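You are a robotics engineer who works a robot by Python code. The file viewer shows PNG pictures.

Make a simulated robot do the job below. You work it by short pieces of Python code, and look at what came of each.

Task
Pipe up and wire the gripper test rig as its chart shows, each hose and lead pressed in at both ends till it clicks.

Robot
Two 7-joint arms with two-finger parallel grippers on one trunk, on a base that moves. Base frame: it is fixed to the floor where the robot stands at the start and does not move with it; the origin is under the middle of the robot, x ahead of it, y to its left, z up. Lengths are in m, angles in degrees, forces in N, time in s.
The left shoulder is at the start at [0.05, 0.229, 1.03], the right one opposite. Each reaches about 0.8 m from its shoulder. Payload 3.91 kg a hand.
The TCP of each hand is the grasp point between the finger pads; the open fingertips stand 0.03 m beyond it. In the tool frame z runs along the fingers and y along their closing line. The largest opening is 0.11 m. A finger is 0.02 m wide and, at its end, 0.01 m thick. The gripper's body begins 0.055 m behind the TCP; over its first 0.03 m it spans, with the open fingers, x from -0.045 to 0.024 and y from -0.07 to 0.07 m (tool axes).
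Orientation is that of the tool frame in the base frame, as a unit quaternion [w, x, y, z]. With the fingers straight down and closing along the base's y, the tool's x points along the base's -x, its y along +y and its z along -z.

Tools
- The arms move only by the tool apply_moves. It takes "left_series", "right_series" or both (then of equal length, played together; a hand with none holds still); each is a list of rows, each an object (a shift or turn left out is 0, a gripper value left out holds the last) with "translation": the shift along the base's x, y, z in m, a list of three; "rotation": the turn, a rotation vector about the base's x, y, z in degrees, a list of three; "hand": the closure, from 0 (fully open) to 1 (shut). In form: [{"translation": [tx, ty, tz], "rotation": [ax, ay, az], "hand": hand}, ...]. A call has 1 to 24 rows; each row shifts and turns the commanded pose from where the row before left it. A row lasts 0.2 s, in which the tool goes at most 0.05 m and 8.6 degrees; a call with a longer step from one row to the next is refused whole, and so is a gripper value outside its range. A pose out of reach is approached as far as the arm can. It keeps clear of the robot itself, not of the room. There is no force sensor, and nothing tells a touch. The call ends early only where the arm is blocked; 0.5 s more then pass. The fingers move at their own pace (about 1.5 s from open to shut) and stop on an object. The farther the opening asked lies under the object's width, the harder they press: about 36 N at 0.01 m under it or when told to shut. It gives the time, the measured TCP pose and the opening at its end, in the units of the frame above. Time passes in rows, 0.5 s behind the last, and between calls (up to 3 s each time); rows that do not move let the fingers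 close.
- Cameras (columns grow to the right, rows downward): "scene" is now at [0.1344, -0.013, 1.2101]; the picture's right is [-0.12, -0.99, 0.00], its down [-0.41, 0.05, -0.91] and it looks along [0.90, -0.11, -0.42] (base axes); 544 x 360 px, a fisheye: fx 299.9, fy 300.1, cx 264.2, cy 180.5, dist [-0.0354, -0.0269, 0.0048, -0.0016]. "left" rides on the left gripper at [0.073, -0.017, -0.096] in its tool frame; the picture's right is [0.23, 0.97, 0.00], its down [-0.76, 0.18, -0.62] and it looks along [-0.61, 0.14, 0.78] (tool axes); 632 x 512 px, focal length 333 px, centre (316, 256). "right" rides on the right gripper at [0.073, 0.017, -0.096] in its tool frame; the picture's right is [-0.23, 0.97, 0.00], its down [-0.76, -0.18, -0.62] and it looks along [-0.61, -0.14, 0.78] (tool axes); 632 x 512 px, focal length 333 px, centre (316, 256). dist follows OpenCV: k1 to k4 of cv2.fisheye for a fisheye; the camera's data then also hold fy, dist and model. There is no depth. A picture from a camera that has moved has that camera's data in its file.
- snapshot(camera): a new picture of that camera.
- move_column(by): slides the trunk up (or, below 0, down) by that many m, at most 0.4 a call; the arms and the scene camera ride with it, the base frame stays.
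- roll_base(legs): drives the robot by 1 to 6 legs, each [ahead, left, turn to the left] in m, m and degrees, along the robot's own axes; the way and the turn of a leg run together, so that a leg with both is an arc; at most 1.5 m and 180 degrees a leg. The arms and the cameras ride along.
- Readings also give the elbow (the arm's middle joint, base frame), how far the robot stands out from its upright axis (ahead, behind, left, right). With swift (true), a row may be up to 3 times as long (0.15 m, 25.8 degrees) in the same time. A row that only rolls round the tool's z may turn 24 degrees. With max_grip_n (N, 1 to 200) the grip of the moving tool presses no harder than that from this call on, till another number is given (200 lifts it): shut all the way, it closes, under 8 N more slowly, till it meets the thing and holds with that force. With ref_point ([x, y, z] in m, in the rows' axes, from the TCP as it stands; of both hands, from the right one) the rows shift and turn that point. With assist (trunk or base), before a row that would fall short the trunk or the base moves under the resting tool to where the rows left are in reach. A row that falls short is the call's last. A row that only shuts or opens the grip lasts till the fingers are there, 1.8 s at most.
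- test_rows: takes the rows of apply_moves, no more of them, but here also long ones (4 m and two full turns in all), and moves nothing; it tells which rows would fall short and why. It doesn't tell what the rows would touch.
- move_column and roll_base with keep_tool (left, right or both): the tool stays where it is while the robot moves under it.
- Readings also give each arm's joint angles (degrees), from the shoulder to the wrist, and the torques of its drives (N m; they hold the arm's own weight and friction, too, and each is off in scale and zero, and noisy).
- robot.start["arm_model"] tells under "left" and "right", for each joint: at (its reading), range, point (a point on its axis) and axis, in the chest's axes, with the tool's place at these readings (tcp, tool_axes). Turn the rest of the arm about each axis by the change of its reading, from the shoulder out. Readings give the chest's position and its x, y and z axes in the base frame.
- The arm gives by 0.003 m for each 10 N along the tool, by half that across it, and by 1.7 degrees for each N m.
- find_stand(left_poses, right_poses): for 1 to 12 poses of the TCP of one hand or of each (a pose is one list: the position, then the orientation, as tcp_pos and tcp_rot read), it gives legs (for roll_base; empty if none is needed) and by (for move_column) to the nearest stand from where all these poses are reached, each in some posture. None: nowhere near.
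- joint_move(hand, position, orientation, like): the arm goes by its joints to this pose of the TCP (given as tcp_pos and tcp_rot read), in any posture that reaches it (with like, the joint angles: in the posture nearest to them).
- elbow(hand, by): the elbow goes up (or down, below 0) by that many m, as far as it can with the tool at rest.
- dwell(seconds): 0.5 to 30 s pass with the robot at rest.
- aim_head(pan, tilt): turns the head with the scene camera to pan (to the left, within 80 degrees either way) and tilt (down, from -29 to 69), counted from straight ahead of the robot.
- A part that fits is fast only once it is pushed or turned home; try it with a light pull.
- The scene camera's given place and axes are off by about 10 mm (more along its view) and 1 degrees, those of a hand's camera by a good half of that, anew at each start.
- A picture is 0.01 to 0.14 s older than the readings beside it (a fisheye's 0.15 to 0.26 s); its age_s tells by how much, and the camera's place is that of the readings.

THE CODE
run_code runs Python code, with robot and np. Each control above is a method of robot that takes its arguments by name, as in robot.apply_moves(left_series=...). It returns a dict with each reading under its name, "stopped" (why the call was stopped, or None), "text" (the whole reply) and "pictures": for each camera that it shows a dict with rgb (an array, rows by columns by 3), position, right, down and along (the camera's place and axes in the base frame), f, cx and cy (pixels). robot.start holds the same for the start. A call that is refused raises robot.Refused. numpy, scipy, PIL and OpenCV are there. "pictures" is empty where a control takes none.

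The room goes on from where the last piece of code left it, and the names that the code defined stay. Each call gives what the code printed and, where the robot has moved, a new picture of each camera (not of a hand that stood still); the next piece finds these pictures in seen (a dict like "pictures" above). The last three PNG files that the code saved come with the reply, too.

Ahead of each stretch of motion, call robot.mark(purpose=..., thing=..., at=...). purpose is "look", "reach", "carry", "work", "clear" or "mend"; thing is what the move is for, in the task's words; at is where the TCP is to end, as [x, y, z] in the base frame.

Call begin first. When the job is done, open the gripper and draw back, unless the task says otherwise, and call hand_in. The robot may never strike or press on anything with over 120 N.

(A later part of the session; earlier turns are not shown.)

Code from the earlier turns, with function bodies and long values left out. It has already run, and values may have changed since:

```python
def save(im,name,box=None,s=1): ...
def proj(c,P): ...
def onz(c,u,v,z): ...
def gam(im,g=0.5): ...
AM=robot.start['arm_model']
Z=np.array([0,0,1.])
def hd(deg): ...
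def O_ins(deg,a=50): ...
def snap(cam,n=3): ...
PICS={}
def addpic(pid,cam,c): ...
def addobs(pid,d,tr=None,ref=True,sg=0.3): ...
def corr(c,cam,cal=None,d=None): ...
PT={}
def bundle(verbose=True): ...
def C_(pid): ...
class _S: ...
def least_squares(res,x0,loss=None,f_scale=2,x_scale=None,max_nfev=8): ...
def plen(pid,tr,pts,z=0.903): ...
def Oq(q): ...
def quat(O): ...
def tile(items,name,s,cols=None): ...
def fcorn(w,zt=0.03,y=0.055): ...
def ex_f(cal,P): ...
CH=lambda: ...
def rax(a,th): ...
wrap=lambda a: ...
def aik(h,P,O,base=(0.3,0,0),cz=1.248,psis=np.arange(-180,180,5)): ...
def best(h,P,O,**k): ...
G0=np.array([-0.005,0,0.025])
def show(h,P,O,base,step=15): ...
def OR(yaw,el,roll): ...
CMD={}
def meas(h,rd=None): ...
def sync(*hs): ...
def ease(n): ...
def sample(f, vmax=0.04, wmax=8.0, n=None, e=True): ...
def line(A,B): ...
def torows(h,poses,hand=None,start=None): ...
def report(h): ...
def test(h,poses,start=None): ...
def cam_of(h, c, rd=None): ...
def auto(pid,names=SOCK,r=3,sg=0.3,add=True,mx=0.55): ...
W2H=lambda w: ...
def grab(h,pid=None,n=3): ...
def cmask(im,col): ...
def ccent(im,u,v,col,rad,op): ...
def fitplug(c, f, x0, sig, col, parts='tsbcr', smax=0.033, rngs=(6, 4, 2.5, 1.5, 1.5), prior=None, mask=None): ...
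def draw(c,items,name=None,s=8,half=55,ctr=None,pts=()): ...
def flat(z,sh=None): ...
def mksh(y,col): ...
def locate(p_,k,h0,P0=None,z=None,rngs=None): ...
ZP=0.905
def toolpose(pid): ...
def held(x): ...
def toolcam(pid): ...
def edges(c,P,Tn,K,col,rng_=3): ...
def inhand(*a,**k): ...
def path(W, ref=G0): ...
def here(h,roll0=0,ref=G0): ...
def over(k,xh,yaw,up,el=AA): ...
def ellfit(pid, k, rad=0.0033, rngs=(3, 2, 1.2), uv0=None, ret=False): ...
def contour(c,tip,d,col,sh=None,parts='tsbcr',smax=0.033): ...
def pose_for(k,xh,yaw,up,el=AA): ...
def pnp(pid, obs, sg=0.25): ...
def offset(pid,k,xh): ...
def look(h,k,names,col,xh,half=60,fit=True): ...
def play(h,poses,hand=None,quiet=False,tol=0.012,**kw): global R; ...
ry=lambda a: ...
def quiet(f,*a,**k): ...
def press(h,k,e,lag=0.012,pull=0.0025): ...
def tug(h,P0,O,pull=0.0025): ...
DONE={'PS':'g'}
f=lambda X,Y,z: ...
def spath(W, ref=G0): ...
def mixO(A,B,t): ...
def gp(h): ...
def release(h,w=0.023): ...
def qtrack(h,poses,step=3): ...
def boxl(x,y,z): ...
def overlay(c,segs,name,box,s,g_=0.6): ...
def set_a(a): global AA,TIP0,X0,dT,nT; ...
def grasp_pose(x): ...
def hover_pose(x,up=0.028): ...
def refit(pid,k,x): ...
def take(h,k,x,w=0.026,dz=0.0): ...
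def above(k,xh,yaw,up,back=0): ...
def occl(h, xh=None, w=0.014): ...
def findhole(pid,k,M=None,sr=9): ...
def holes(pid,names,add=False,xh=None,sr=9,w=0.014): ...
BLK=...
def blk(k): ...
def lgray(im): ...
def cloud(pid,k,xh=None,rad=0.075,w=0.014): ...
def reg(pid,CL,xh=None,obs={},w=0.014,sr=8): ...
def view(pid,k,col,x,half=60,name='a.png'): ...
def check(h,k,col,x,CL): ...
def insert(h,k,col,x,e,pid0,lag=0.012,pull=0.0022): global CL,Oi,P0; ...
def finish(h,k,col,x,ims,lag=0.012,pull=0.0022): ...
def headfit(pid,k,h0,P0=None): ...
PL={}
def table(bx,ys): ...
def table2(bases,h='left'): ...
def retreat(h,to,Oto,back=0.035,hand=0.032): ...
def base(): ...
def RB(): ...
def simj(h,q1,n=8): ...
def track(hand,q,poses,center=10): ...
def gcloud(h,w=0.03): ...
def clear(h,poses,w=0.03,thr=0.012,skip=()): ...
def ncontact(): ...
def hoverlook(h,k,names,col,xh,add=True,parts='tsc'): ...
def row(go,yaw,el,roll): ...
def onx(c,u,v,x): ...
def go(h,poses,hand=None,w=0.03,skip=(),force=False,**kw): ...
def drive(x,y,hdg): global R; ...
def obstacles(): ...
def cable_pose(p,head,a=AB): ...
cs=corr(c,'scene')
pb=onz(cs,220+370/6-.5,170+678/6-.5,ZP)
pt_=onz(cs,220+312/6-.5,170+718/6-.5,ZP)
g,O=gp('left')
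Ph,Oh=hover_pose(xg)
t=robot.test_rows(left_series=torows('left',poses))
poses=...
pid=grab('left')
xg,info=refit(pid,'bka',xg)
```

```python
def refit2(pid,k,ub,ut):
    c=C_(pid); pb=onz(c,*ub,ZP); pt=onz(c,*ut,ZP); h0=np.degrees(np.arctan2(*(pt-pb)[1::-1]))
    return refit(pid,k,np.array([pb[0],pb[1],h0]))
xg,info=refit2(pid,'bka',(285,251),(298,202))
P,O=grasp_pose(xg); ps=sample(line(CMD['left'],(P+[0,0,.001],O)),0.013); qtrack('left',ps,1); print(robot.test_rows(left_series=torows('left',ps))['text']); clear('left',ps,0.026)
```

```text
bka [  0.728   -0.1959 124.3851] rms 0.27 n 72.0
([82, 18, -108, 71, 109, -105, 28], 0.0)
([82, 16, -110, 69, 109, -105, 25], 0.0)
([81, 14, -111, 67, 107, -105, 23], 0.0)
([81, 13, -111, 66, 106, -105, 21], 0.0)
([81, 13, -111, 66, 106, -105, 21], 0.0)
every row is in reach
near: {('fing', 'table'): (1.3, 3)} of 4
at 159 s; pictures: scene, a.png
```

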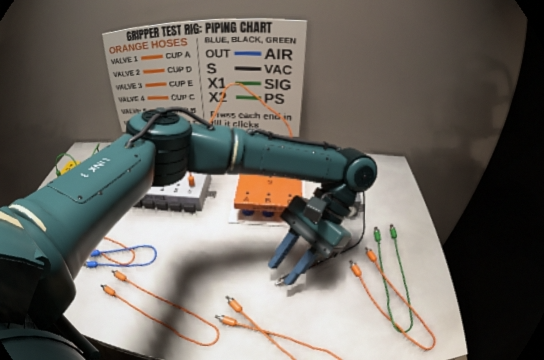

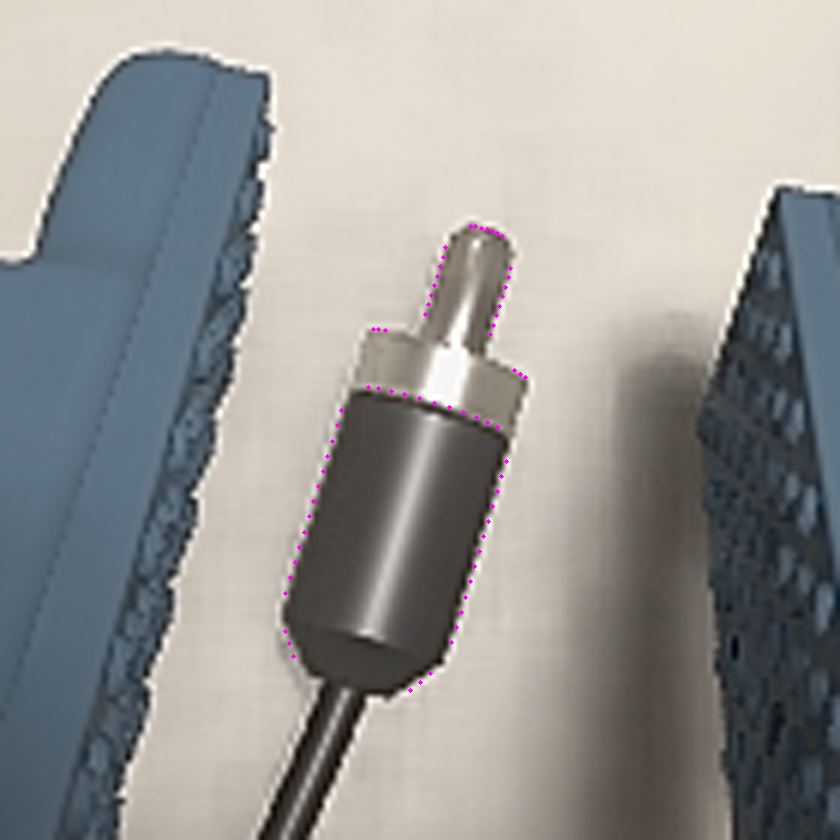

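```python
robot.mark(purpose='reach',thing='other plug of the black hose',at=grasp_pose(xg)[0].tolist())
xh=take('left','bka',xg,dz=0.001); print(xh,ncontact()); xh[2]=0.5*(xh[2]+ncontact())
```

```text
left t 160.8 tcp [ 0.7363 -0.2086  0.9294] err mm [-0.1 -0.5  1.1] deg [ 0.3   0.05 -0.31] w 0.0125 q [79, 13, -108, 66, 104, -106, 22] 
l74 in hand d,y,n mm [ 41.54   0.29 -24.48] yaw,pitch [ 0.25 -0.32] rms 0.24 40.0
nominal [ 41.3   0.  -22.3]
[ 0.0415  0.0003 -0.0245  0.2532 -0.315 ] -0.023417259403459206
at 161 s; pictures: scene, left, a.png
```

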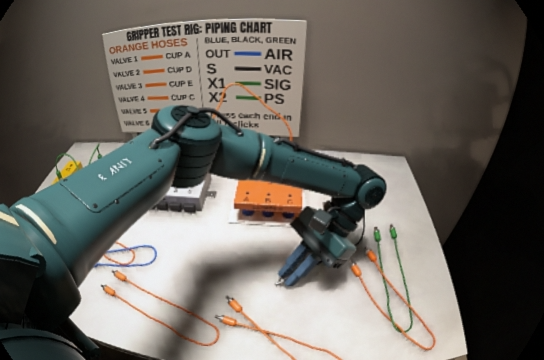

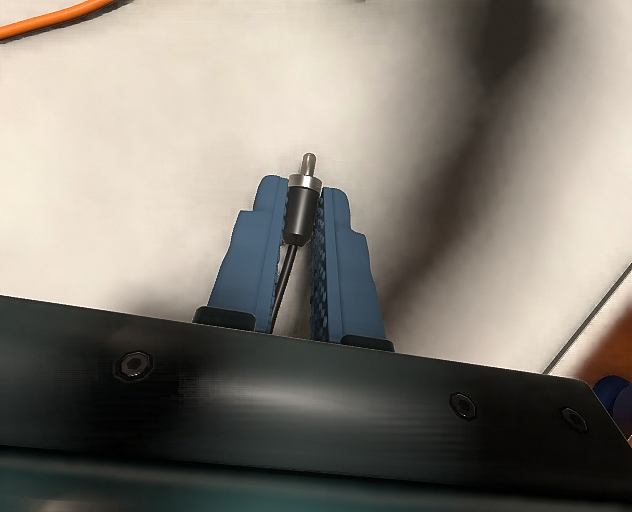

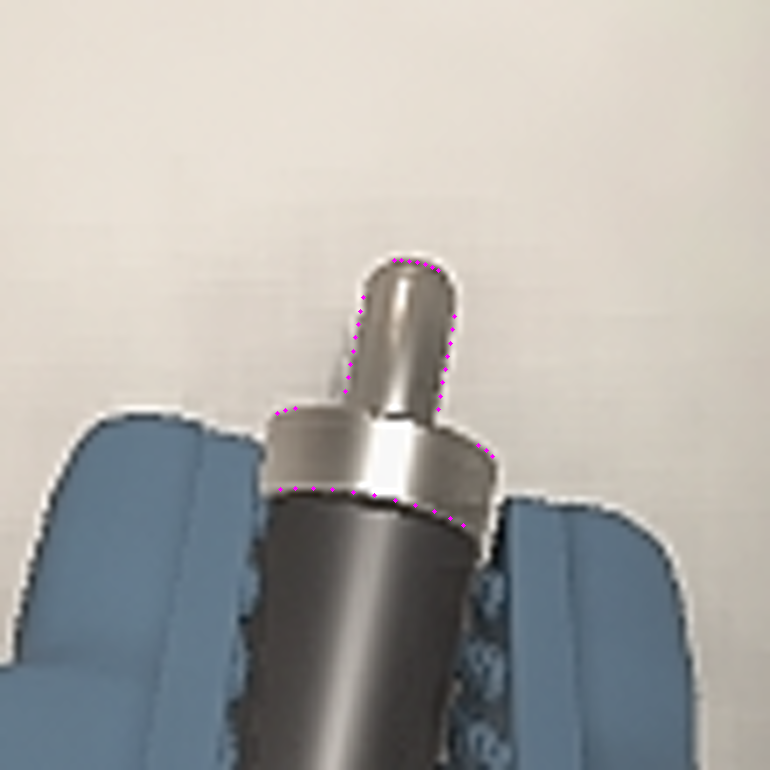

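```python
g,O=gp('left'); YS=-25
g1_,O1=above('S',xh,YS,0.03,0.008); g2_,O2=above('S',xh,YS,0.004)
poses=sample(spath([(g,O),(g+[0.004,0,0.04],mixO(O,O2,0.05)),(np.array([0.80,-0.18,1.015]),mixO(O,O2,0.45)),(np.array([0.89,-0.15,1.035]),mixO(O,O2,0.9)),(g1_,O1),(g2_,O2)]),0.04)
robot.mark(purpose='carry',thing='black hose plug to S',at=poses[-1][0].tolist())
qtrack('left',poses,3); clear('left',poses,0.0125)
```

```text
([92, 24, -108, 85, 106, -98, 33], 0.0)
([96, 38, -102, 100, 92, -89, 42], 0.0)
([90, 52, -94, 113, 72, -81, 51], 0.0)
([76, 61, -83, 118, 48, -68, 59], 0.0)
([61, 58, -75, 105, 32, -54, 61], 0.0)
([61, 58, -75, 105, 32, -54, 61], 0.0)
near: {} of 15
at 161 s; pictures: none, as the robot has not moved
```

```python
go('left',poses,w=0.0125)
pid,x,e=hoverlook('left','S',['S','B','C','A','E','D'],'k',xh)
```

```text
q [93, 47, -97, 108, 79, -84, 48] [61, 58, -75, 105, 32, -54, 61] max err 0.0
near: {} of 15
left t 164.2 tcp [ 0.9345 -0.1434  1.0034] err mm [-0.2  1.7 -1.1] deg [-0.07 -0.45  0.24] w 0.0124 q [84, 58, -105, 105, 31, -48, 76] 
l75 in hand d,y,n mm [ 41.13   0.41 -23.94] yaw,pitch [ 0.64 -0.29] rms 0.25 35.1
l75 S:d[-2.5, 0.2] sc0.63 rms0.28 n26; B:d[-3.2, 1.3] sc0.69 rms0.18 n36; C:d[-3.0, 1.0] sc1.00 rms0.19 n36; A:d[-4.0, 0.9] sc0.62 rms0.28 n36; E:d[-1.8, 0.5] sc0.94 rms0.15 n13; D:d[-1.5, 0.6] sc0.93 rms0.21 n36
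dp [ 0.2  0.7 -0.3] {'S': [0.1, 0.2], 'B': [-0.0, -0.0], 'C': [-0.0, -0.0], 'A': [-0.0, 0.0], 'E': [0.1, -0.1], 'D': [-0.1, -0.1]}
tip-hole mm [0.99 2.59 2.95] tool-cmd [ 0.42  2.24 -1.55] axis [ 0.016  0.009 -1.   ]
at 164 s; pictures: scene, left, a.png
```

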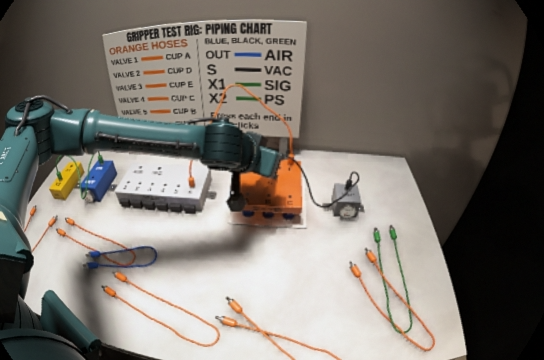

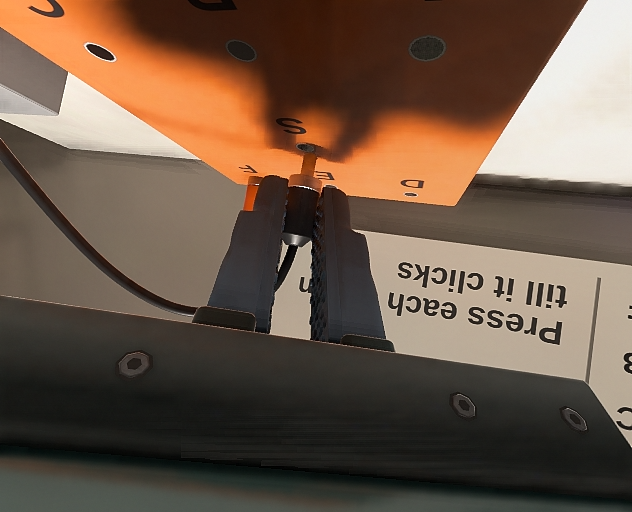

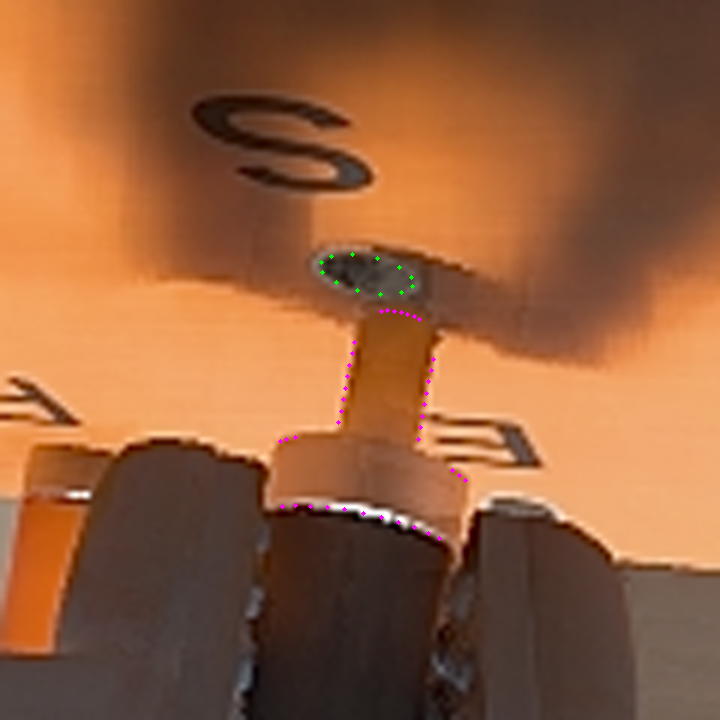

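```python
ok=insert('left','S','k',x,e,pid,lag=0.011,pull=0.002); print(ok,DONE)
```

```text
left t 165.3 tcp [ 0.9337 -0.1459  0.9967] err mm [-0.   1.8  0.6] deg [ 0.12 -0.43  0.59] w 0.0124 q [82, 57, -104, 105, 30, -48, 77] 
reg [ 0.2  0.7 -0.6] [-0.03 -0.01  0.02] n 583/606 rms 0.26
slip -0.09 tip-hole mm [-0.14 -0.09 -3.84] tool-cmd [0.31 1.94 0.09] axis [ 0.015  0.012 -1.   ]
left t 166.4 tcp [ 0.9339 -0.1458  0.9892] err mm [0.2 1.9 8.8] deg [-0.43 -1.53  0.64] w 0.0124 q [81, 57, -104, 104, 28, -48, 78] 
[2.42, -0.71, 0.13, 2.16, 1.73, 0.62, 0.0]
reg [-0.2  0.3 -0.5] [ 0.05 -0.06 -0.  ] n 459/477 rms 0.21
slip -0.12 tip-hole mm [ -0.    -0.06 -10.59] tool-cmd [0.12 2.06 8.8 ] axis [ 0.022  0.009 -1.   ]
left t 167.0 tcp [ 0.9344 -0.1459  0.9896] err mm [ 0.7  1.8 -3.8] deg [0.24 0.16 0.7 ] w 0.0124 q [81, 57, -104, 104, 30, -48, 77] 
[12.58, 0.24, 8.52, 1.96, -0.42, 0.55, 0.01]
reg [-0.4  0.2 -0.2] [-0.   -0.05 -0.04] n 466/479 rms 0.21
slip -0.12 tip-hole mm [ -0.12   0.01 -10.57] tool-cmd [ 0.59  1.92 -3.81] axis [ 0.008  0.014 -1.   ]
HOLDS
True {'PS': 'g', 'X2': 'g', 'F': 'o', 'V6': 'o', 'VAC': 'k', 'S': 'k'}
at 167 s; pictures: scene, left, a.png
```

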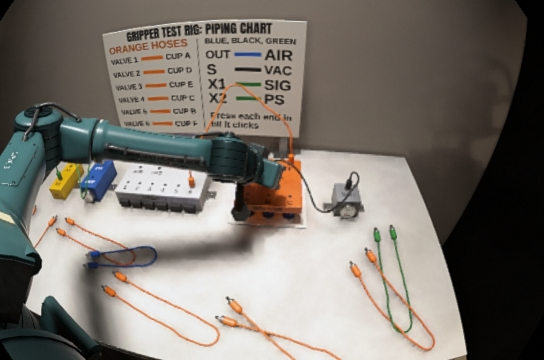

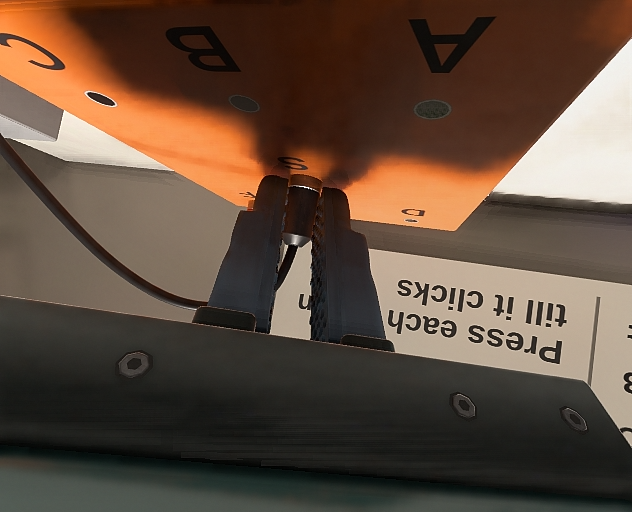

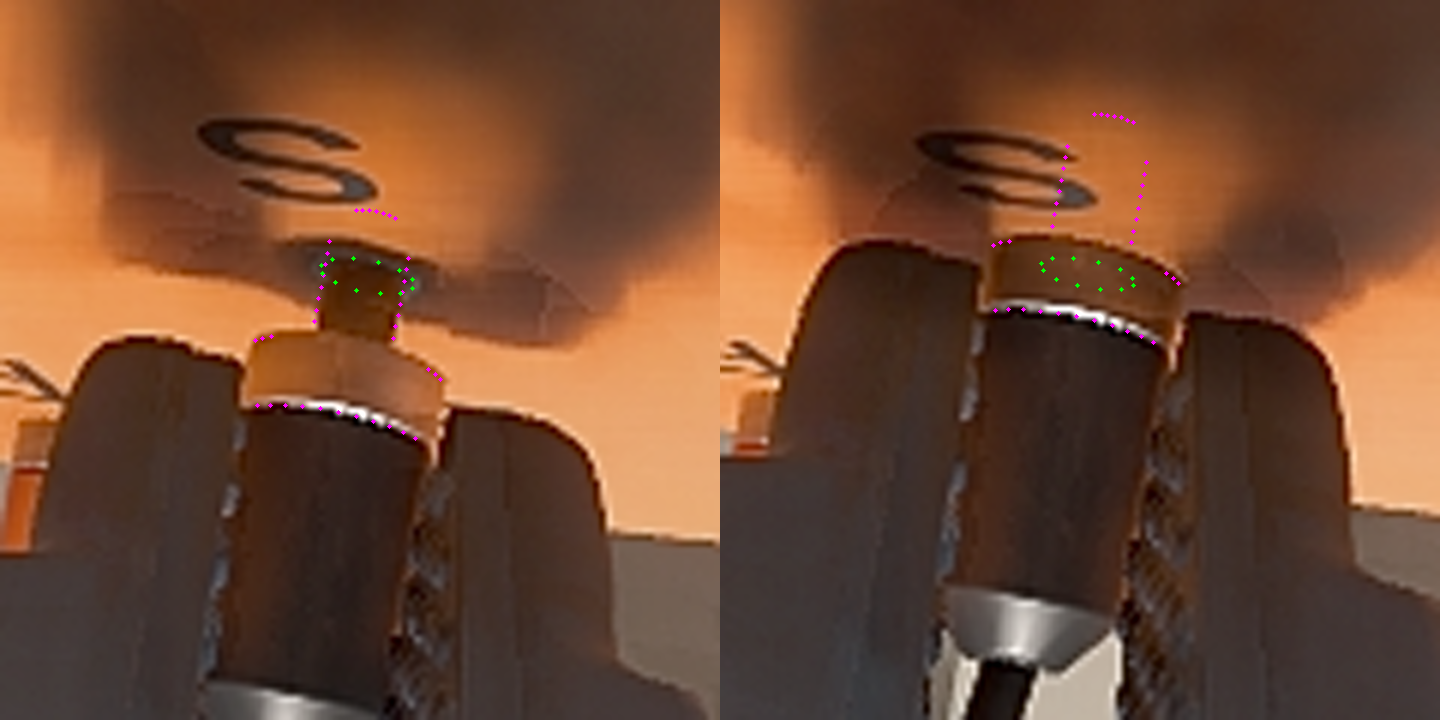

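```python
Q=np.array([0.67,-0.40,0.901]); lst=[]
for p_ in PICS:
    try:
        c=C_(p_); u,v=proj(c,Q); H,W_=c['rgb'].shape[:2]
        if 20<u<W_-20 and 20<v<H-20 and (Q-c['position'])@c['along']>0: lst.append((p_,PICS[p_]['cam'],int(u),int(v),round(float(np.linalg.norm(Q-c['position'])),2)))
    except Exception as ex: pass
print(lst)
c,_=snap('scene',8); cs=corr(c,'scene'); save(gam(c['rgb'],0.9),'a.png',(335,215,455,360),8)
```

```text
[('scene0', 'scene', 403, 195, 0.71), ('right0', 'right', 216, 307, 0.67), ('scene1', 'scene', 414, 214, 0.82), ('right1', 'right', 237, 240, 0.83), ('left1', 'left', 20, 205, 0.91), ('scene2', 'scene', 455, 318, 0.68), ('right2', 'right', 177, 114, 0.73), ('left3', 'left', 55, 56, 0.72), ('right3', 'right', 244, 97, 0.69), ('l11', 'left', 462, 417, 0.31), ('r39', 'right', 243, 97, 0.69), ('r48', 'right', 169, 40, 0.62)]
at 167 s; pictures: a.png
```

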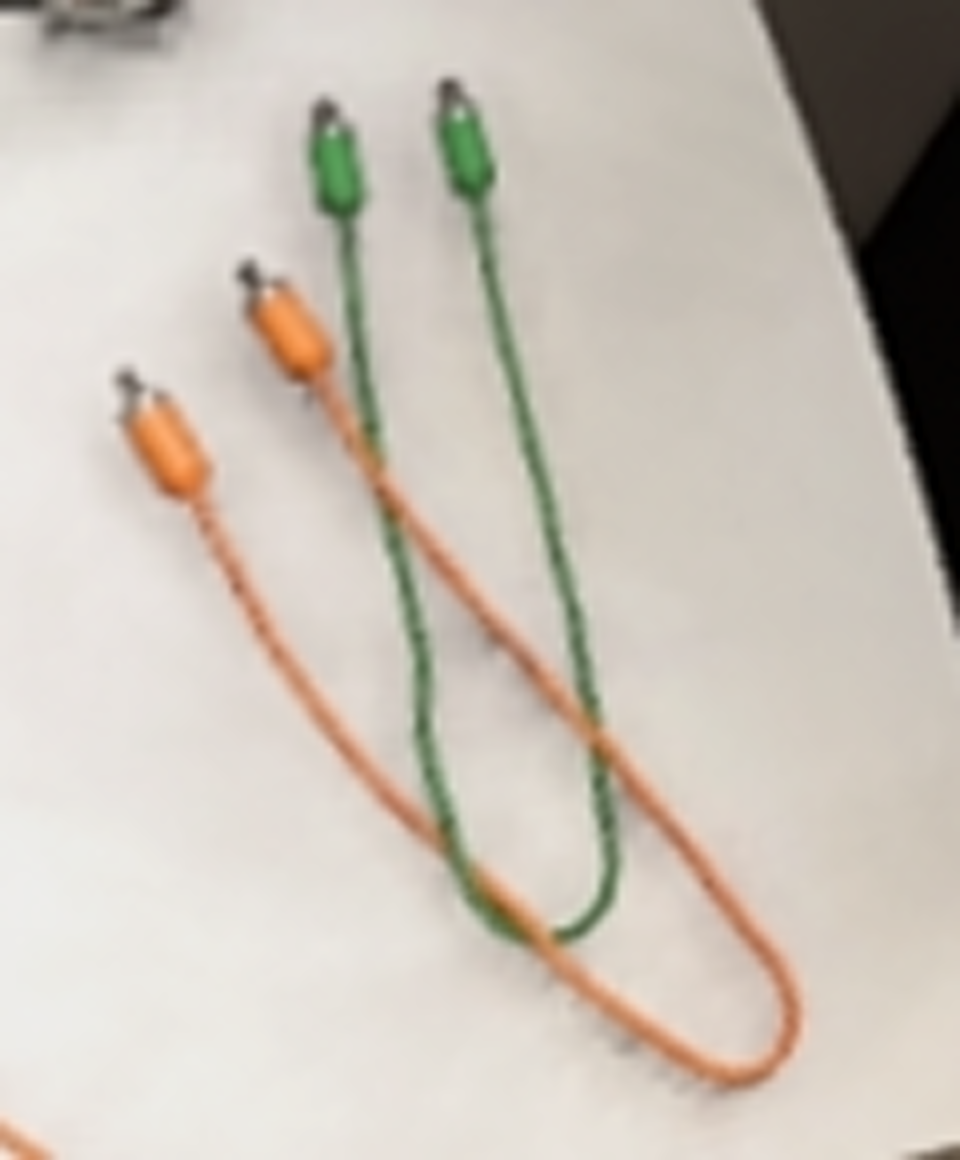

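```python
def best(h,P,O):
    s=aik(h,P,O,base=base())
    return np.round(s[np.argmax(s[:,7])]).astype(int) if len(s) else None
print(PL['o4a'],PL['o4b'],PL['g2a'],PL['g2b'])
for a in(50,42):
    set_a(a); print(a,'o4a',best('left',*grasp_pose(PL['o4a'])))
    for hh in(-90,-110,-130,-150,-170): print('  ',hh,best('left',*grasp_pose([0.75,-0.2,hh])))
set_a(50)
for k,ys in(('V3',(-25,-10,0)),('E',(-25,-35,-45)),('SIG',(-35,-45,-55)),('X1',(-30,-20,0,20))):
    for y_ in ys:
        g_,O_=above(k,X0,y_,-0.01); print(k,y_,best('left',g_-O_@G0,O_),end=' '); clear('left',[(g_-O_@G0,O_)],0.023)
print({k:np.round(PT[k],4).tolist() for k in ['A','B','C','D','E','F','S','VAC','V1','V2','V3','V4','V5','V6','AIR','SIG','OUT','PS','X1','X2']}); print(BLK)
```

```text
[ 0.7811 -0.3685 21.9104] [ 0.7472 -0.3303 21.8986] [ 0.8337 -0.3913 -2.296 ] [ 0.8409 -0.4322 -1.1232]
50 o4a [  74   -9 -109   66   42 -101  -51   14   95]
   -90 [  1  21  -2 112  62 -80 128  32  25]
   -110 [ 18  43 -28 100  90 -70 116  44  55]
   -130 [ 65  52 -91  87 -50  60 -93  55  95]
   -150 [  77   41 -107   73  -40   74 -112   40  105]
   -170 [  82   28 -118   60  -35   86 -128   29  115]
42 o4a [  76   -6 -107   68   48  -96  -52   17   95]
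   -90 [  5  25  -9 114  58 -82 137  30  30]
   -110 [ 22  43 -31 103  82 -74 124  41  55]
   -130 [ 63  52 -85  91 -64  61 -81  53  90]
   -150 [  76   43 -101   80  -52   71 -103   44  100]
   -170 [  83   32 -114   69  -46   80 -121   33  110]
V3 -25 [ -8  44  28 102  54 -71 -11  42  45] near: {('fing', 'V'): (3.9, 0)} of 1
V3 -10 [ -3  36  27 108  35 -77   3  36  35] near: {('fing', 'V'): (3.9, 0)} of 1
V3 0 [  0  31  25 110  24 -81  12  34  30] near: {('fing', 'V'): (3.9, 0)} of 1
E -25 [ 64  50 -71  87  47 -55  43  57  80] near: {('fing', 'C'): (3.8, 0), ('fing', 'plugS'): (8.5, 0)} of 1
E -35 [ 54  48 -55  85  52 -56  22  59  70] near: {('fing', 'C'): (3.8, 0), ('fing', 'plugS'): (8.4, 0)} of 1
E -45 [ 58  51 -61  81  66 -50   7  63  75] near: {('fing', 'C'): (3.8, 0), ('fing', 'plugS'): (9.4, 0)} of 1
SIG -35 [  4  69  -3  82  83 -51 -22  62  75] near: {('fing', 'V'): (3.9, 0)} of 1
SIG -45 [ 12  72 -13  75  98 -52 -40  63  80] near: {('fing', 'V'): (3.9, 0)} of 1
SIG -55 [ 70  80 -90  67 -47  46 115  57 105] near: {('fing', 'V'): (3.9, 0)} of 1
X1 -30 None near: {('fing', 'Y'): (3.9, 0)} of 1
X1 -20 None near: {('fing', 'Y'): (3.9, 0)} of 1
X1 0 [ 74  49 111  37 -50 -63 -78  35 -95] near: {('fing', 'Y'): (3.9, 0)} of 1
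X1 20 [ 67  36  96  52 -38 -59 -56  50 -75] near: {('fing', 'Y'): (3.9, 0)} of 1
{'A': [0.8994, -0.1089, 0.959], 'B': [0.8983, -0.1535, 0.959], 'C': [0.8971, -0.1979, 0.959], 'D': [1.0114, -0.1119, 0.959], 'E': [1.0103, -0.1566, 0.959], 'F': [1.0091, -0.2007, 0.959], 'S': [0.9564, -0.155, 0.959], 'VAC': [0.9387, -0.3294, 0.9491], 'V1': [0.9354, 0.1908, 0.9441], 'V2': [0.9345, 0.1568, 0.9441], 'V3': [0.9336, 0.1228, 0.9441], 'V4': [0.9327, 0.0888, 0.9441], 'V5': [0.9318, 0.0548, 0.9441], 'V6': [0.9309, 0.0209, 0.9441], 'AIR': [0.9951, 0.1793, 0.9441], 'SIG': [0.9937, 0.1243, 0.9441], 'OUT': [0.9422, 0.3056, 0.9495], 'PS': [0.9981, 0.3042, 0.9494], 'X1': [0.9985, 0.4293, 0.9394], 'X2': [0.9366, 0.4311, 0.9394]}
{'V': ((0.894, 1.009), (-0.003, 0.215), 'V1'), 'C': ((0.868, 1.025), (-0.222, -0.085), 'A'), 'B': ((0.903, 1.017), (0.279, 0.332), 'PS'), 'Y': ((0.893, 1.019), (0.405, 0.455), 'X1'), 'W': ((0.899, 0.957), (-0.355, -0.301), 'VAC')}
at 167 s; pictures: none, as the robot has not moved
```

```python
set_a(42); xg=PL['o4a'].copy(); Ph,Oh=hover_pose(xg); g,O=gp('left'); w0=here('left'); print(np.round(w0,3))
Wp=[w0,row(g-O[:,2]*0.05+[0,0,0.003],*w0[3:]),[0.85,-0.18,1.06,-20,44,40],[0.80,-0.28,1.03,0,48,120],row(Ph+[0,0,0.02],xg[2]-2,48,175),row(Ph,xg[2],48,180)]
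print(np.abs(OR(xg[2],48,180)-Oh).max())
poses=sample(path(Wp),0.04,wmax=8.3); print(len(poses)); qtrack('left',poses,3); clear('left',poses,0.03)
```

```text
[  0.954  -0.157   0.98  -25.     42.      0.   ]
1.1102230246251565e-16
21
([70, 64, -82, 122, 33, -65, 62], 0.0)
([73, 58, -80, 127, 35, -78, 42], 0.0)
([80, 48, -88, 126, 37, -87, 25], 0.0)
([90, 36, -100, 120, 43, -91, 12], 0.0)
([96, 21, -108, 110, 52, -92, -4], 0.0)
([93, 3, -111, 90, 59, -94, -27], 0.0)
([81, -6, -108, 71, 53, -97, -51], 0.0)
([81, -6, -108, 71, 53, -97, -51], 0.0)
near: {('fing', 'plugS'): (10.0, 0)} of 21
at 167 s; pictures: none, as the robot has not moved
```

```python
release('left')
robot.mark(purpose='reach',thing='plug of an orange hose (for valve 3 to cup E)',at=grasp_pose(xg)[0].tolist())
go('left',poses,hand=[None,None]+[W2H(0.026)]*(len(poses)-2))
pid=grab('left'); xg,info=refit(pid,'o4a',xg)
```

```text
q [87, 40, -96, 123, 40, -90, 16] [81, -6, -108, 71, 53, -97, -51] max err 0.0
near: {('fing', 'plugS'): (10.0, 0)} of 21
left t 172.3 tcp [ 0.7674 -0.3742  0.9548] err mm [ 0.1 -0.2 -0.5] deg [-0.47  0.02 -0.11] w 0.0262 q [90, -10, -122, 72, 68, -87, -45] 
o4a [ 0.7802 -0.3693 21.4776] rms 0.21 n 72.0
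at 172 s; pictures: scene, left, a.png
```

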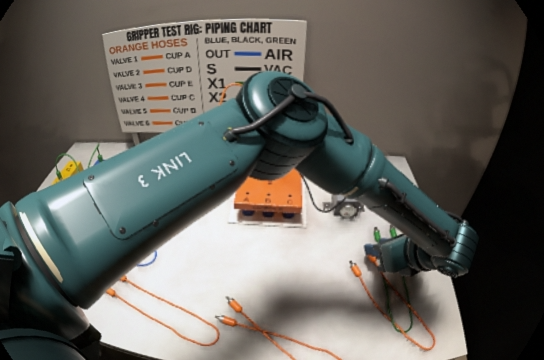

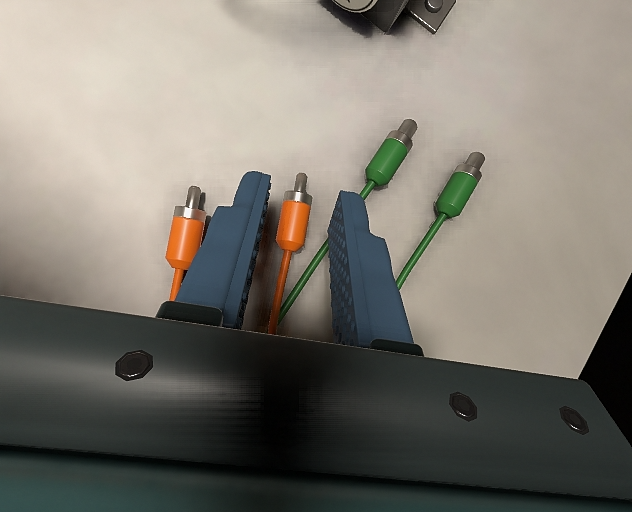

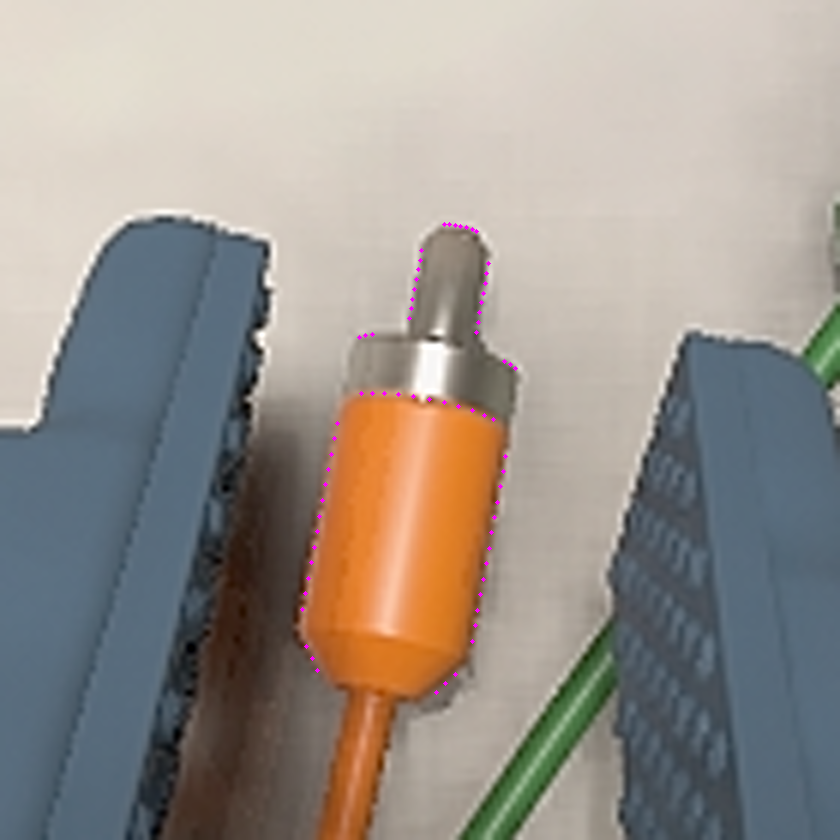

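```python
c=C_(pid); d_=hd(xg[2]); l_=np.cross(Z,d_)
for uv in[(364,192),(328,243),(297,288)]:
    p=onz(c,*uv,0.901)-np.array([xg[0],xg[1],0.901]); print(np.round([p@d_*1e3,p@l_*1e3],1))
P,O=grasp_pose(xg)
for q in[(-.01,0,.03),(.01,0,.03),(-.01,0,.02)]:
    p=P+O@np.array(q)+[0,0,.001]-np.array([xg[0],xg[1],0.8985]); print('finger',np.round([p@d_*1e3,p[2]*1e3],1))
for k in('g2a','g2b','o4b'):
    PL[k],info=headfit(pid,k,PL[k][2],np.array([*PL[k][:2],ZP])); print(k,PL[k],info['rms'],info['n'])
```

```text
[ 25.4 -33.7]
[ -4.5 -19.6]
[-29.7  -8.1]
finger [-2.1  0.8]
finger [12.7 14.2]
finger [-8.8  8.3]
g2a [ 0.8334 -0.3922 -1.8491] 0.16 69.5
g2b [ 0.8408 -0.4335 -0.5801] 0.2 69.1
o4b [ 0.7465 -0.3312 22.3374] 0.25 62.9
at 172 s; pictures: none, as the robot has not moved
```

```python
xh=take('left','o4a',xg+np.r_[l_[:2]*0.0004,0],w=0.018,dz=0.001); print(xh,ncontact()); xh[2]=0.5*(xh[2]+ncontact())
```

```text
left t 174.0 tcp [ 0.7655 -0.3737  0.9302] err mm [-0.8  0.6  1.9] deg [-0.38 -0.18 -0.15] w 0.0125 q [85, -9, -120, 70, 62, -88, -46] 
l80 in hand d,y,n mm [ 41.54   0.03 -24.7 ] yaw,pitch [-0.44 -0.03] rms 0.18 39.0
nominal [ 41.3   0.  -22.3]
[ 0.0415  0.     -0.0247 -0.4442 -0.0272] -0.023417259403459206
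at 174 s; pictures: scene, left, a.png
```

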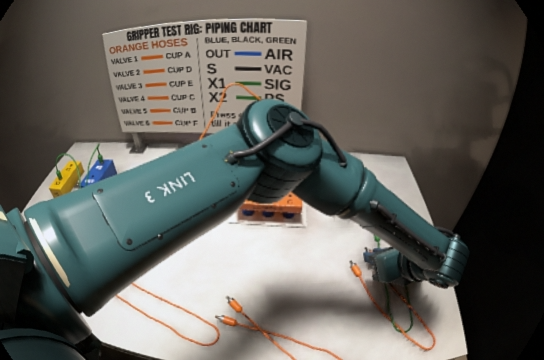

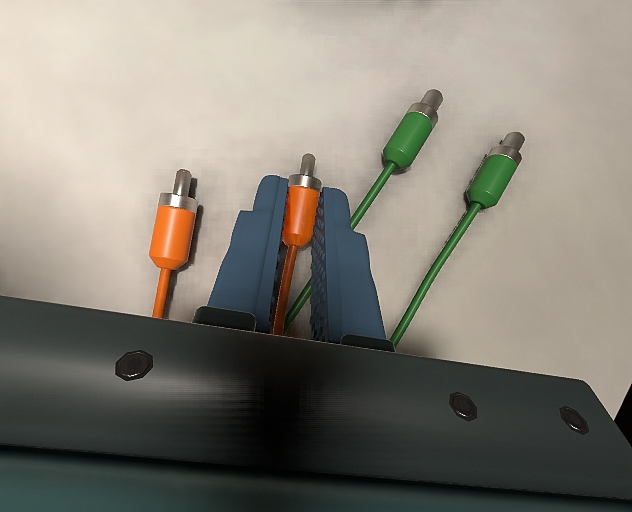

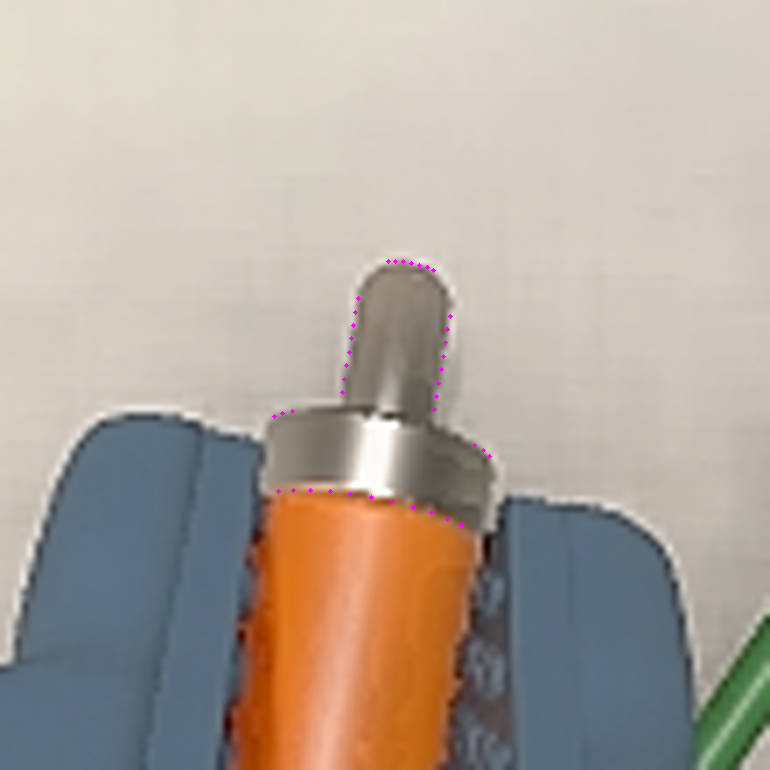

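```python
w0=here('left',180); print(np.round(w0,3))
Wp=[w0,[0.778,-0.378,0.96,15,47,180],[0.755,-0.42,1.10,-12,38,175],[0.735,-0.455,1.24,-36,24,160],[0.735,-0.455,1.35,-48,10,140]]
poses=sample(path(Wp),0.04,wmax=8.3); print(len(poses)); qtrack('left',poses,2); clear('left',poses,0.0125)
print(robot.test_rows(left_series=torows('left',poses))['text']); print(poses[-1][0]-0.19*poses[-1][1][:,2], cs['position'])
```

```text
[  0.778  -0.37    0.906  21.478  48.    180.   ]
13
([85, -4, -108, 77, 53, -96, -55], 0.0)
([95, -3, -107, 88, 54, -94, -60], 0.0)
([105, 0, -105, 96, 53, -90, -64], 0.0)
([110, 3, -100, 102, 48, -85, -66], 0.0)
([112, 10, -92, 107, 42, -80, -65], 0.0)
([110, 15, -84, 109, 36, -74, -61], 0.0)
([109, 16, -82, 109, 34, -73, -60], 0.0)
near: {} of 13
every row is in reach
[ 0.5962 -0.296   1.3911] [ 0.4411 -0.164   1.3894]
at 174 s; pictures: scene
```

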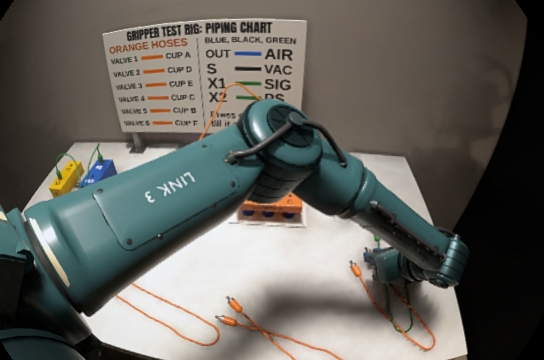

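```python
robot.mark(purpose='carry',thing='orange hose, drawn up out of the green lead, to valve 3',at=poses[-1][0].tolist())
play('left',poses[:11])
c,_=snap('scene',4); save(gam(c['rgb'],0.9),'a.png',(280,100,520,360),4)
```

```text
left t 176.8 tcp [ 0.7202 -0.4365  1.3129] err mm [0.  1.1 0.4] deg [-0.23 -0.18 -0.46] w 0.0125 q [121, 14, -98, 109, 42, -70, -56]
at 177 s; pictures: scene, left, a.png
```

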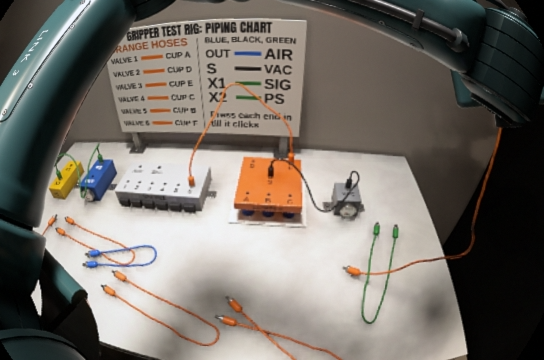

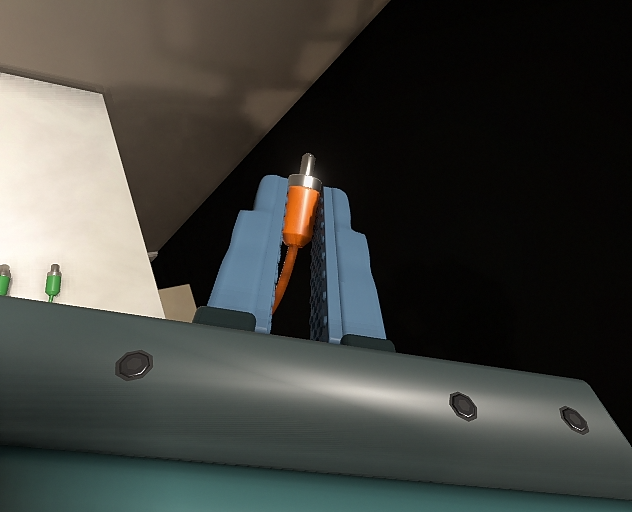

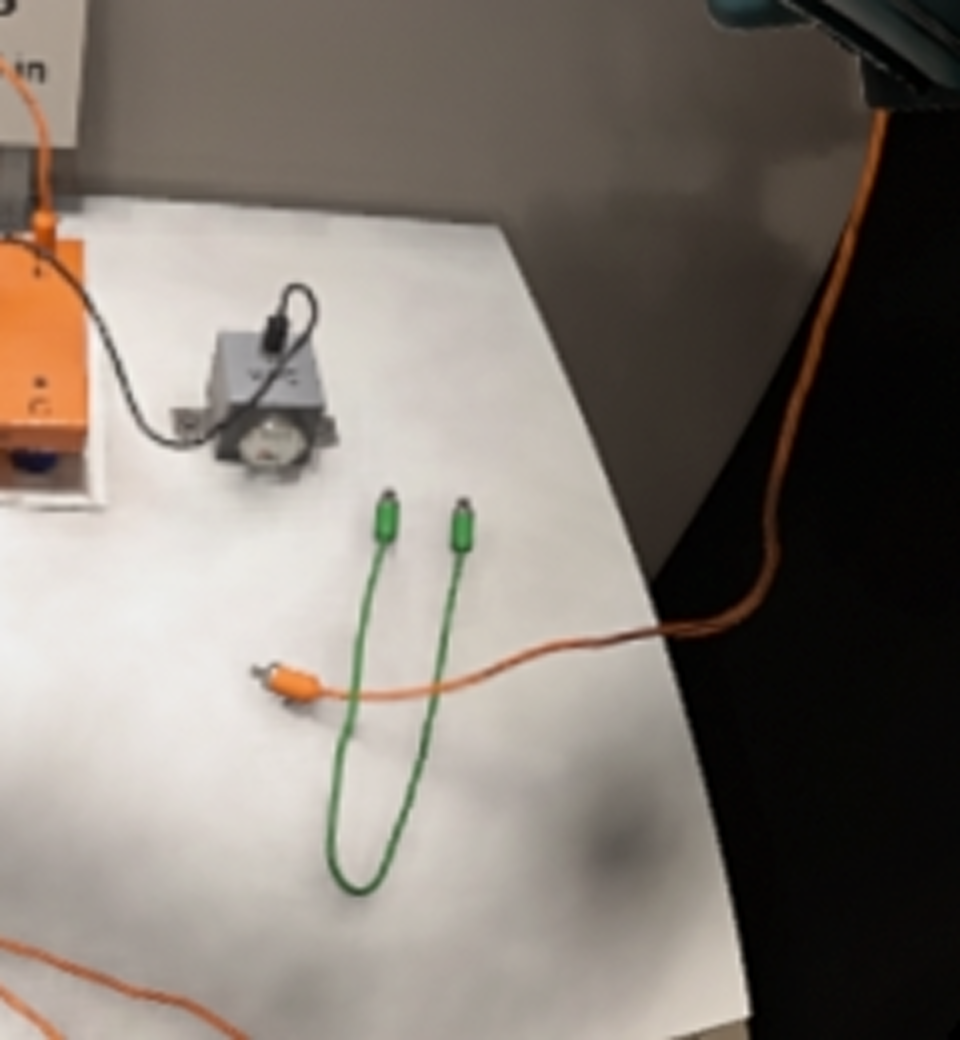

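```python
c,_=snap('scene',10); cs=corr(c,'scene'); save(c['rgb'],'a.png',(335,245,410,330),12)
im=c['rgb'].astype(int)
for v in range(269,279): print(v,[tuple(im[v,u]) for u in range(366,372)])
```

```text
269 [(205, 201, 191), (188, 196, 176), (118, 142, 109), (95, 124, 87), (174, 189, 162), (207, 207, 193)]
270 [(207, 201, 188), (184, 194, 170), (114, 140, 104), (97, 124, 86), (185, 196, 170), (211, 208, 193)]
271 [(211, 198, 177), (178, 184, 153), (105, 128, 85), (106, 125, 83), (200, 200, 171), (220, 204, 187)]
272 [(206, 179, 146), (162, 160, 117), (104, 118, 68), (124, 128, 81), (198, 176, 142), (214, 177, 154)]
273 [(171, 137, 98), (137, 130, 81), (109, 116, 62), (132, 124, 74), (176, 138, 99), (188, 134, 104)]
274 [(144, 119, 85), (121, 121, 76), (105, 117, 66), (132, 127, 82), (173, 140, 106), (186, 138, 112)]
275 [(185, 177, 152), (136, 150, 112), (111, 133, 90), (154, 161, 125), (208, 192, 169), (216, 189, 172)]
276 [(186, 190, 169), (128, 150, 116), (106, 134, 96), (158, 173, 144), (213, 210, 194), (218, 207, 197)]
277 [(173, 182, 161), (116, 141, 107), (107, 135, 99), (161, 176, 151), (209, 210, 196), (214, 208, 199)]
278 [(164, 175, 152), (110, 136, 101), (118, 143, 108), (174, 185, 162), (210, 208, 196), (213, 206, 198)]
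at 178 s; pictures: a.png
```

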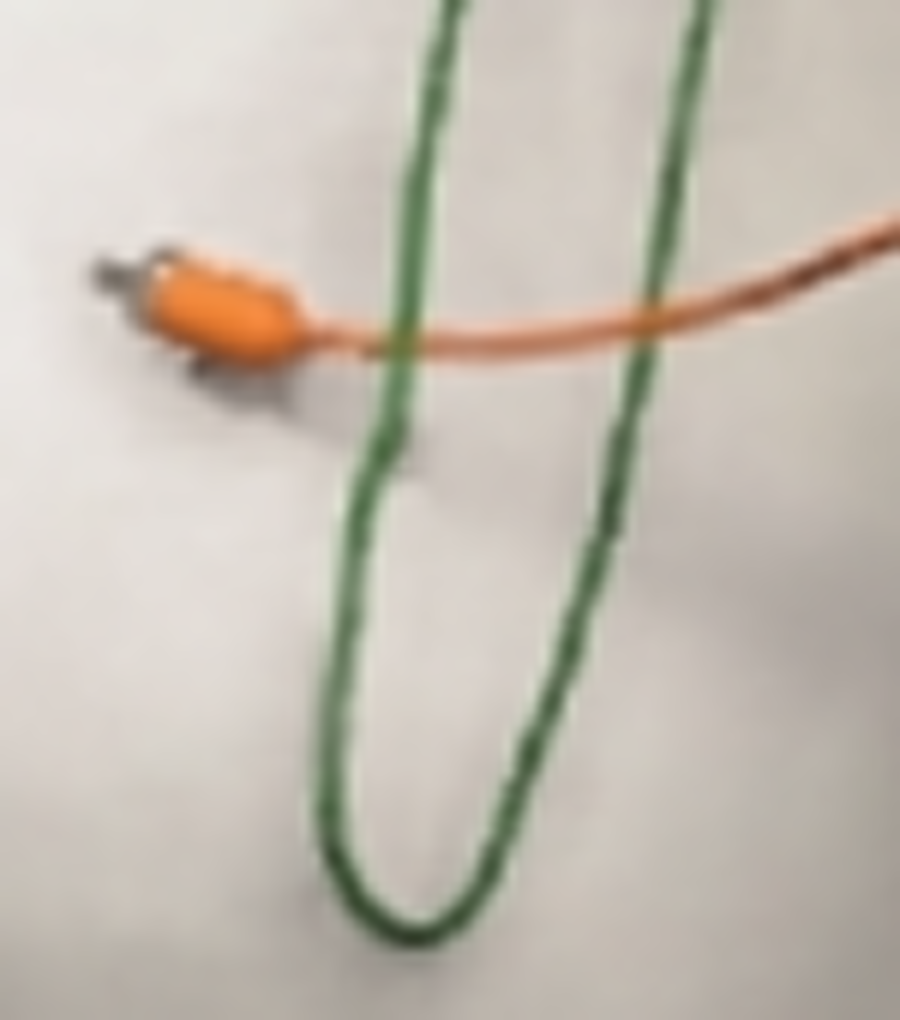

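```python
w0=here('left',180); print(np.round(w0,3))
Wp=[w0,[0.73,-0.50,1.365,-50,10,140],[0.725,-0.55,1.39,-55,5,135]]
poses=sample(path(Wp),0.035,wmax=8.3); robot.mark(purpose='carry',thing='orange hose, drawn up out of the green lead, to valve 3',at=poses[-1][0].tolist())
go('left',poses)
c,_=snap('scene',6); save(gam(c['rgb'],0.9),'a.png',(300,160,520,360),5)
```

```text
[  0.735  -0.455   1.301 -43.351  16.545 149.863]
q [111, 9, -83, 99, 35, -68, -61] [107, 3, -79, 89, 30, -61, -61] max err 0.0
near: {} of 5
left t 178.9 tcp [ 0.7119 -0.5266  1.3949] err mm [-1.9  1.2 -0.8] deg [-0.18  0.14 -0.32] w 0.0125 q [116, 4, -89, 90, 34, -56, -51]
at 180 s; pictures: scene, left, a.png
```

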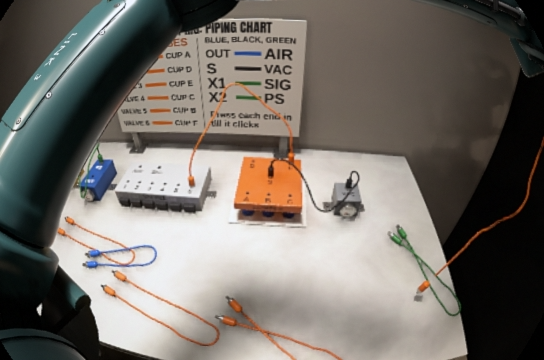

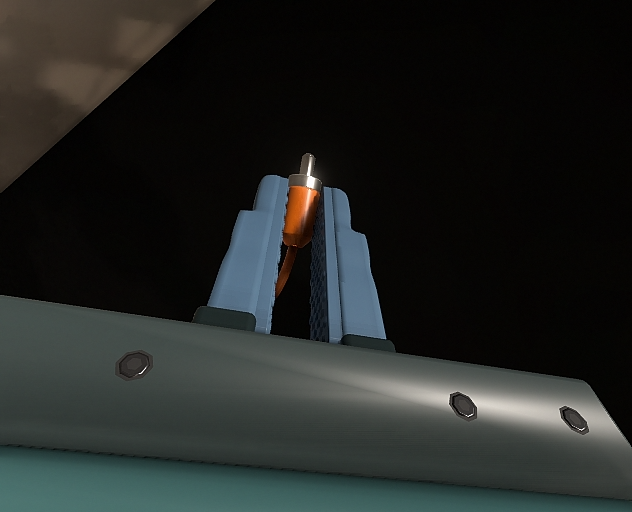

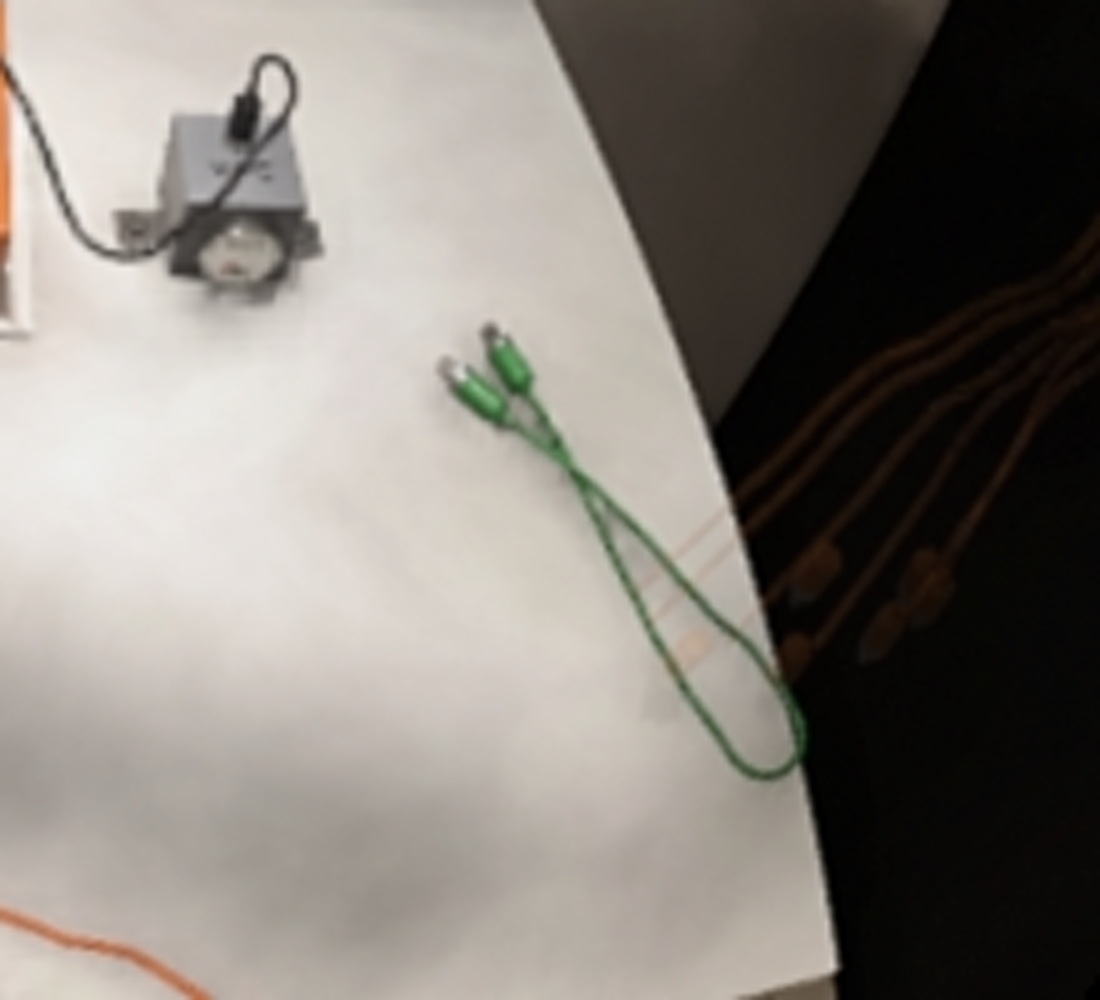

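```python
w0=here('left',180); print(np.round(w0,3)); YV=-25
g1_,O1=above('V3',xh,YV,0.03,0.008); g2_,O2=above('V3',xh,YV,0.004)
Wp=[w0,[0.76,-0.43,1.385,-52,12,115],[0.79,-0.29,1.33,-50,22,90],[0.815,-0.13,1.23,-48,36,55],[0.84,0.02,1.12,-42,45,22],[0.89,0.125,1.04,-30,43,3],row(g1_,YV,42,0),row(g2_,YV,42,0)]
poses=sample(path(Wp),0.04,wmax=8.3); print(len(poses)); qtrack('left',poses,2); clear('left',poses,0.0125)
print(np.round([np.linalg.norm(p[0]-0.19*p[1][:,2]-(CH()+RB()@[0.05,0.229,0])) for p in poses],2))
c,_=snap('scene',1); save(gam(c['rgb'],0.9),'a.png',(300,100,544,360),4)
```

```text
[  0.725  -0.55    1.39  -55.      5.    135.   ]
23
([110, 13, -80, 99, 37, -63, -52], 0.0)
([107, 25, -73, 109, 45, -68, -47], 0.0)
([104, 38, -70, 119, 53, -70, -39], 0.0)
([100, 52, -67, 126, 61, -69, -32], 0.0)
([95, 66, -65, 130, 70, -66, -26], 0.0)
([89, 80, -64, 133, 78, -62, -22], 0.0)
([81, 93, -64, 132, 84, -55, -19], 0.0)
([74, 103, -68, 130, 89, -48, -16], 0.0)
([69, 110, -75, 125, 92, -36, -15], 0.0)
([64, 111, -82, 116, 95, -25, -10], 0.0)
([53, 100, -80, 107, 69, -15, 23], 0.0)
([49, 98, -79, 105, 62, -13, 29], 0.0)
near: {} of 23
[0.45 0.43 0.41 0.39 0.37 0.35 0.33 0.31 0.3  0.29 0.29 0.28 0.28 0.28 0.29 0.29 0.3  0.32 0.34 0.36 0.37 0.4  0.4 ]
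at 183 s; pictures: a.png
```

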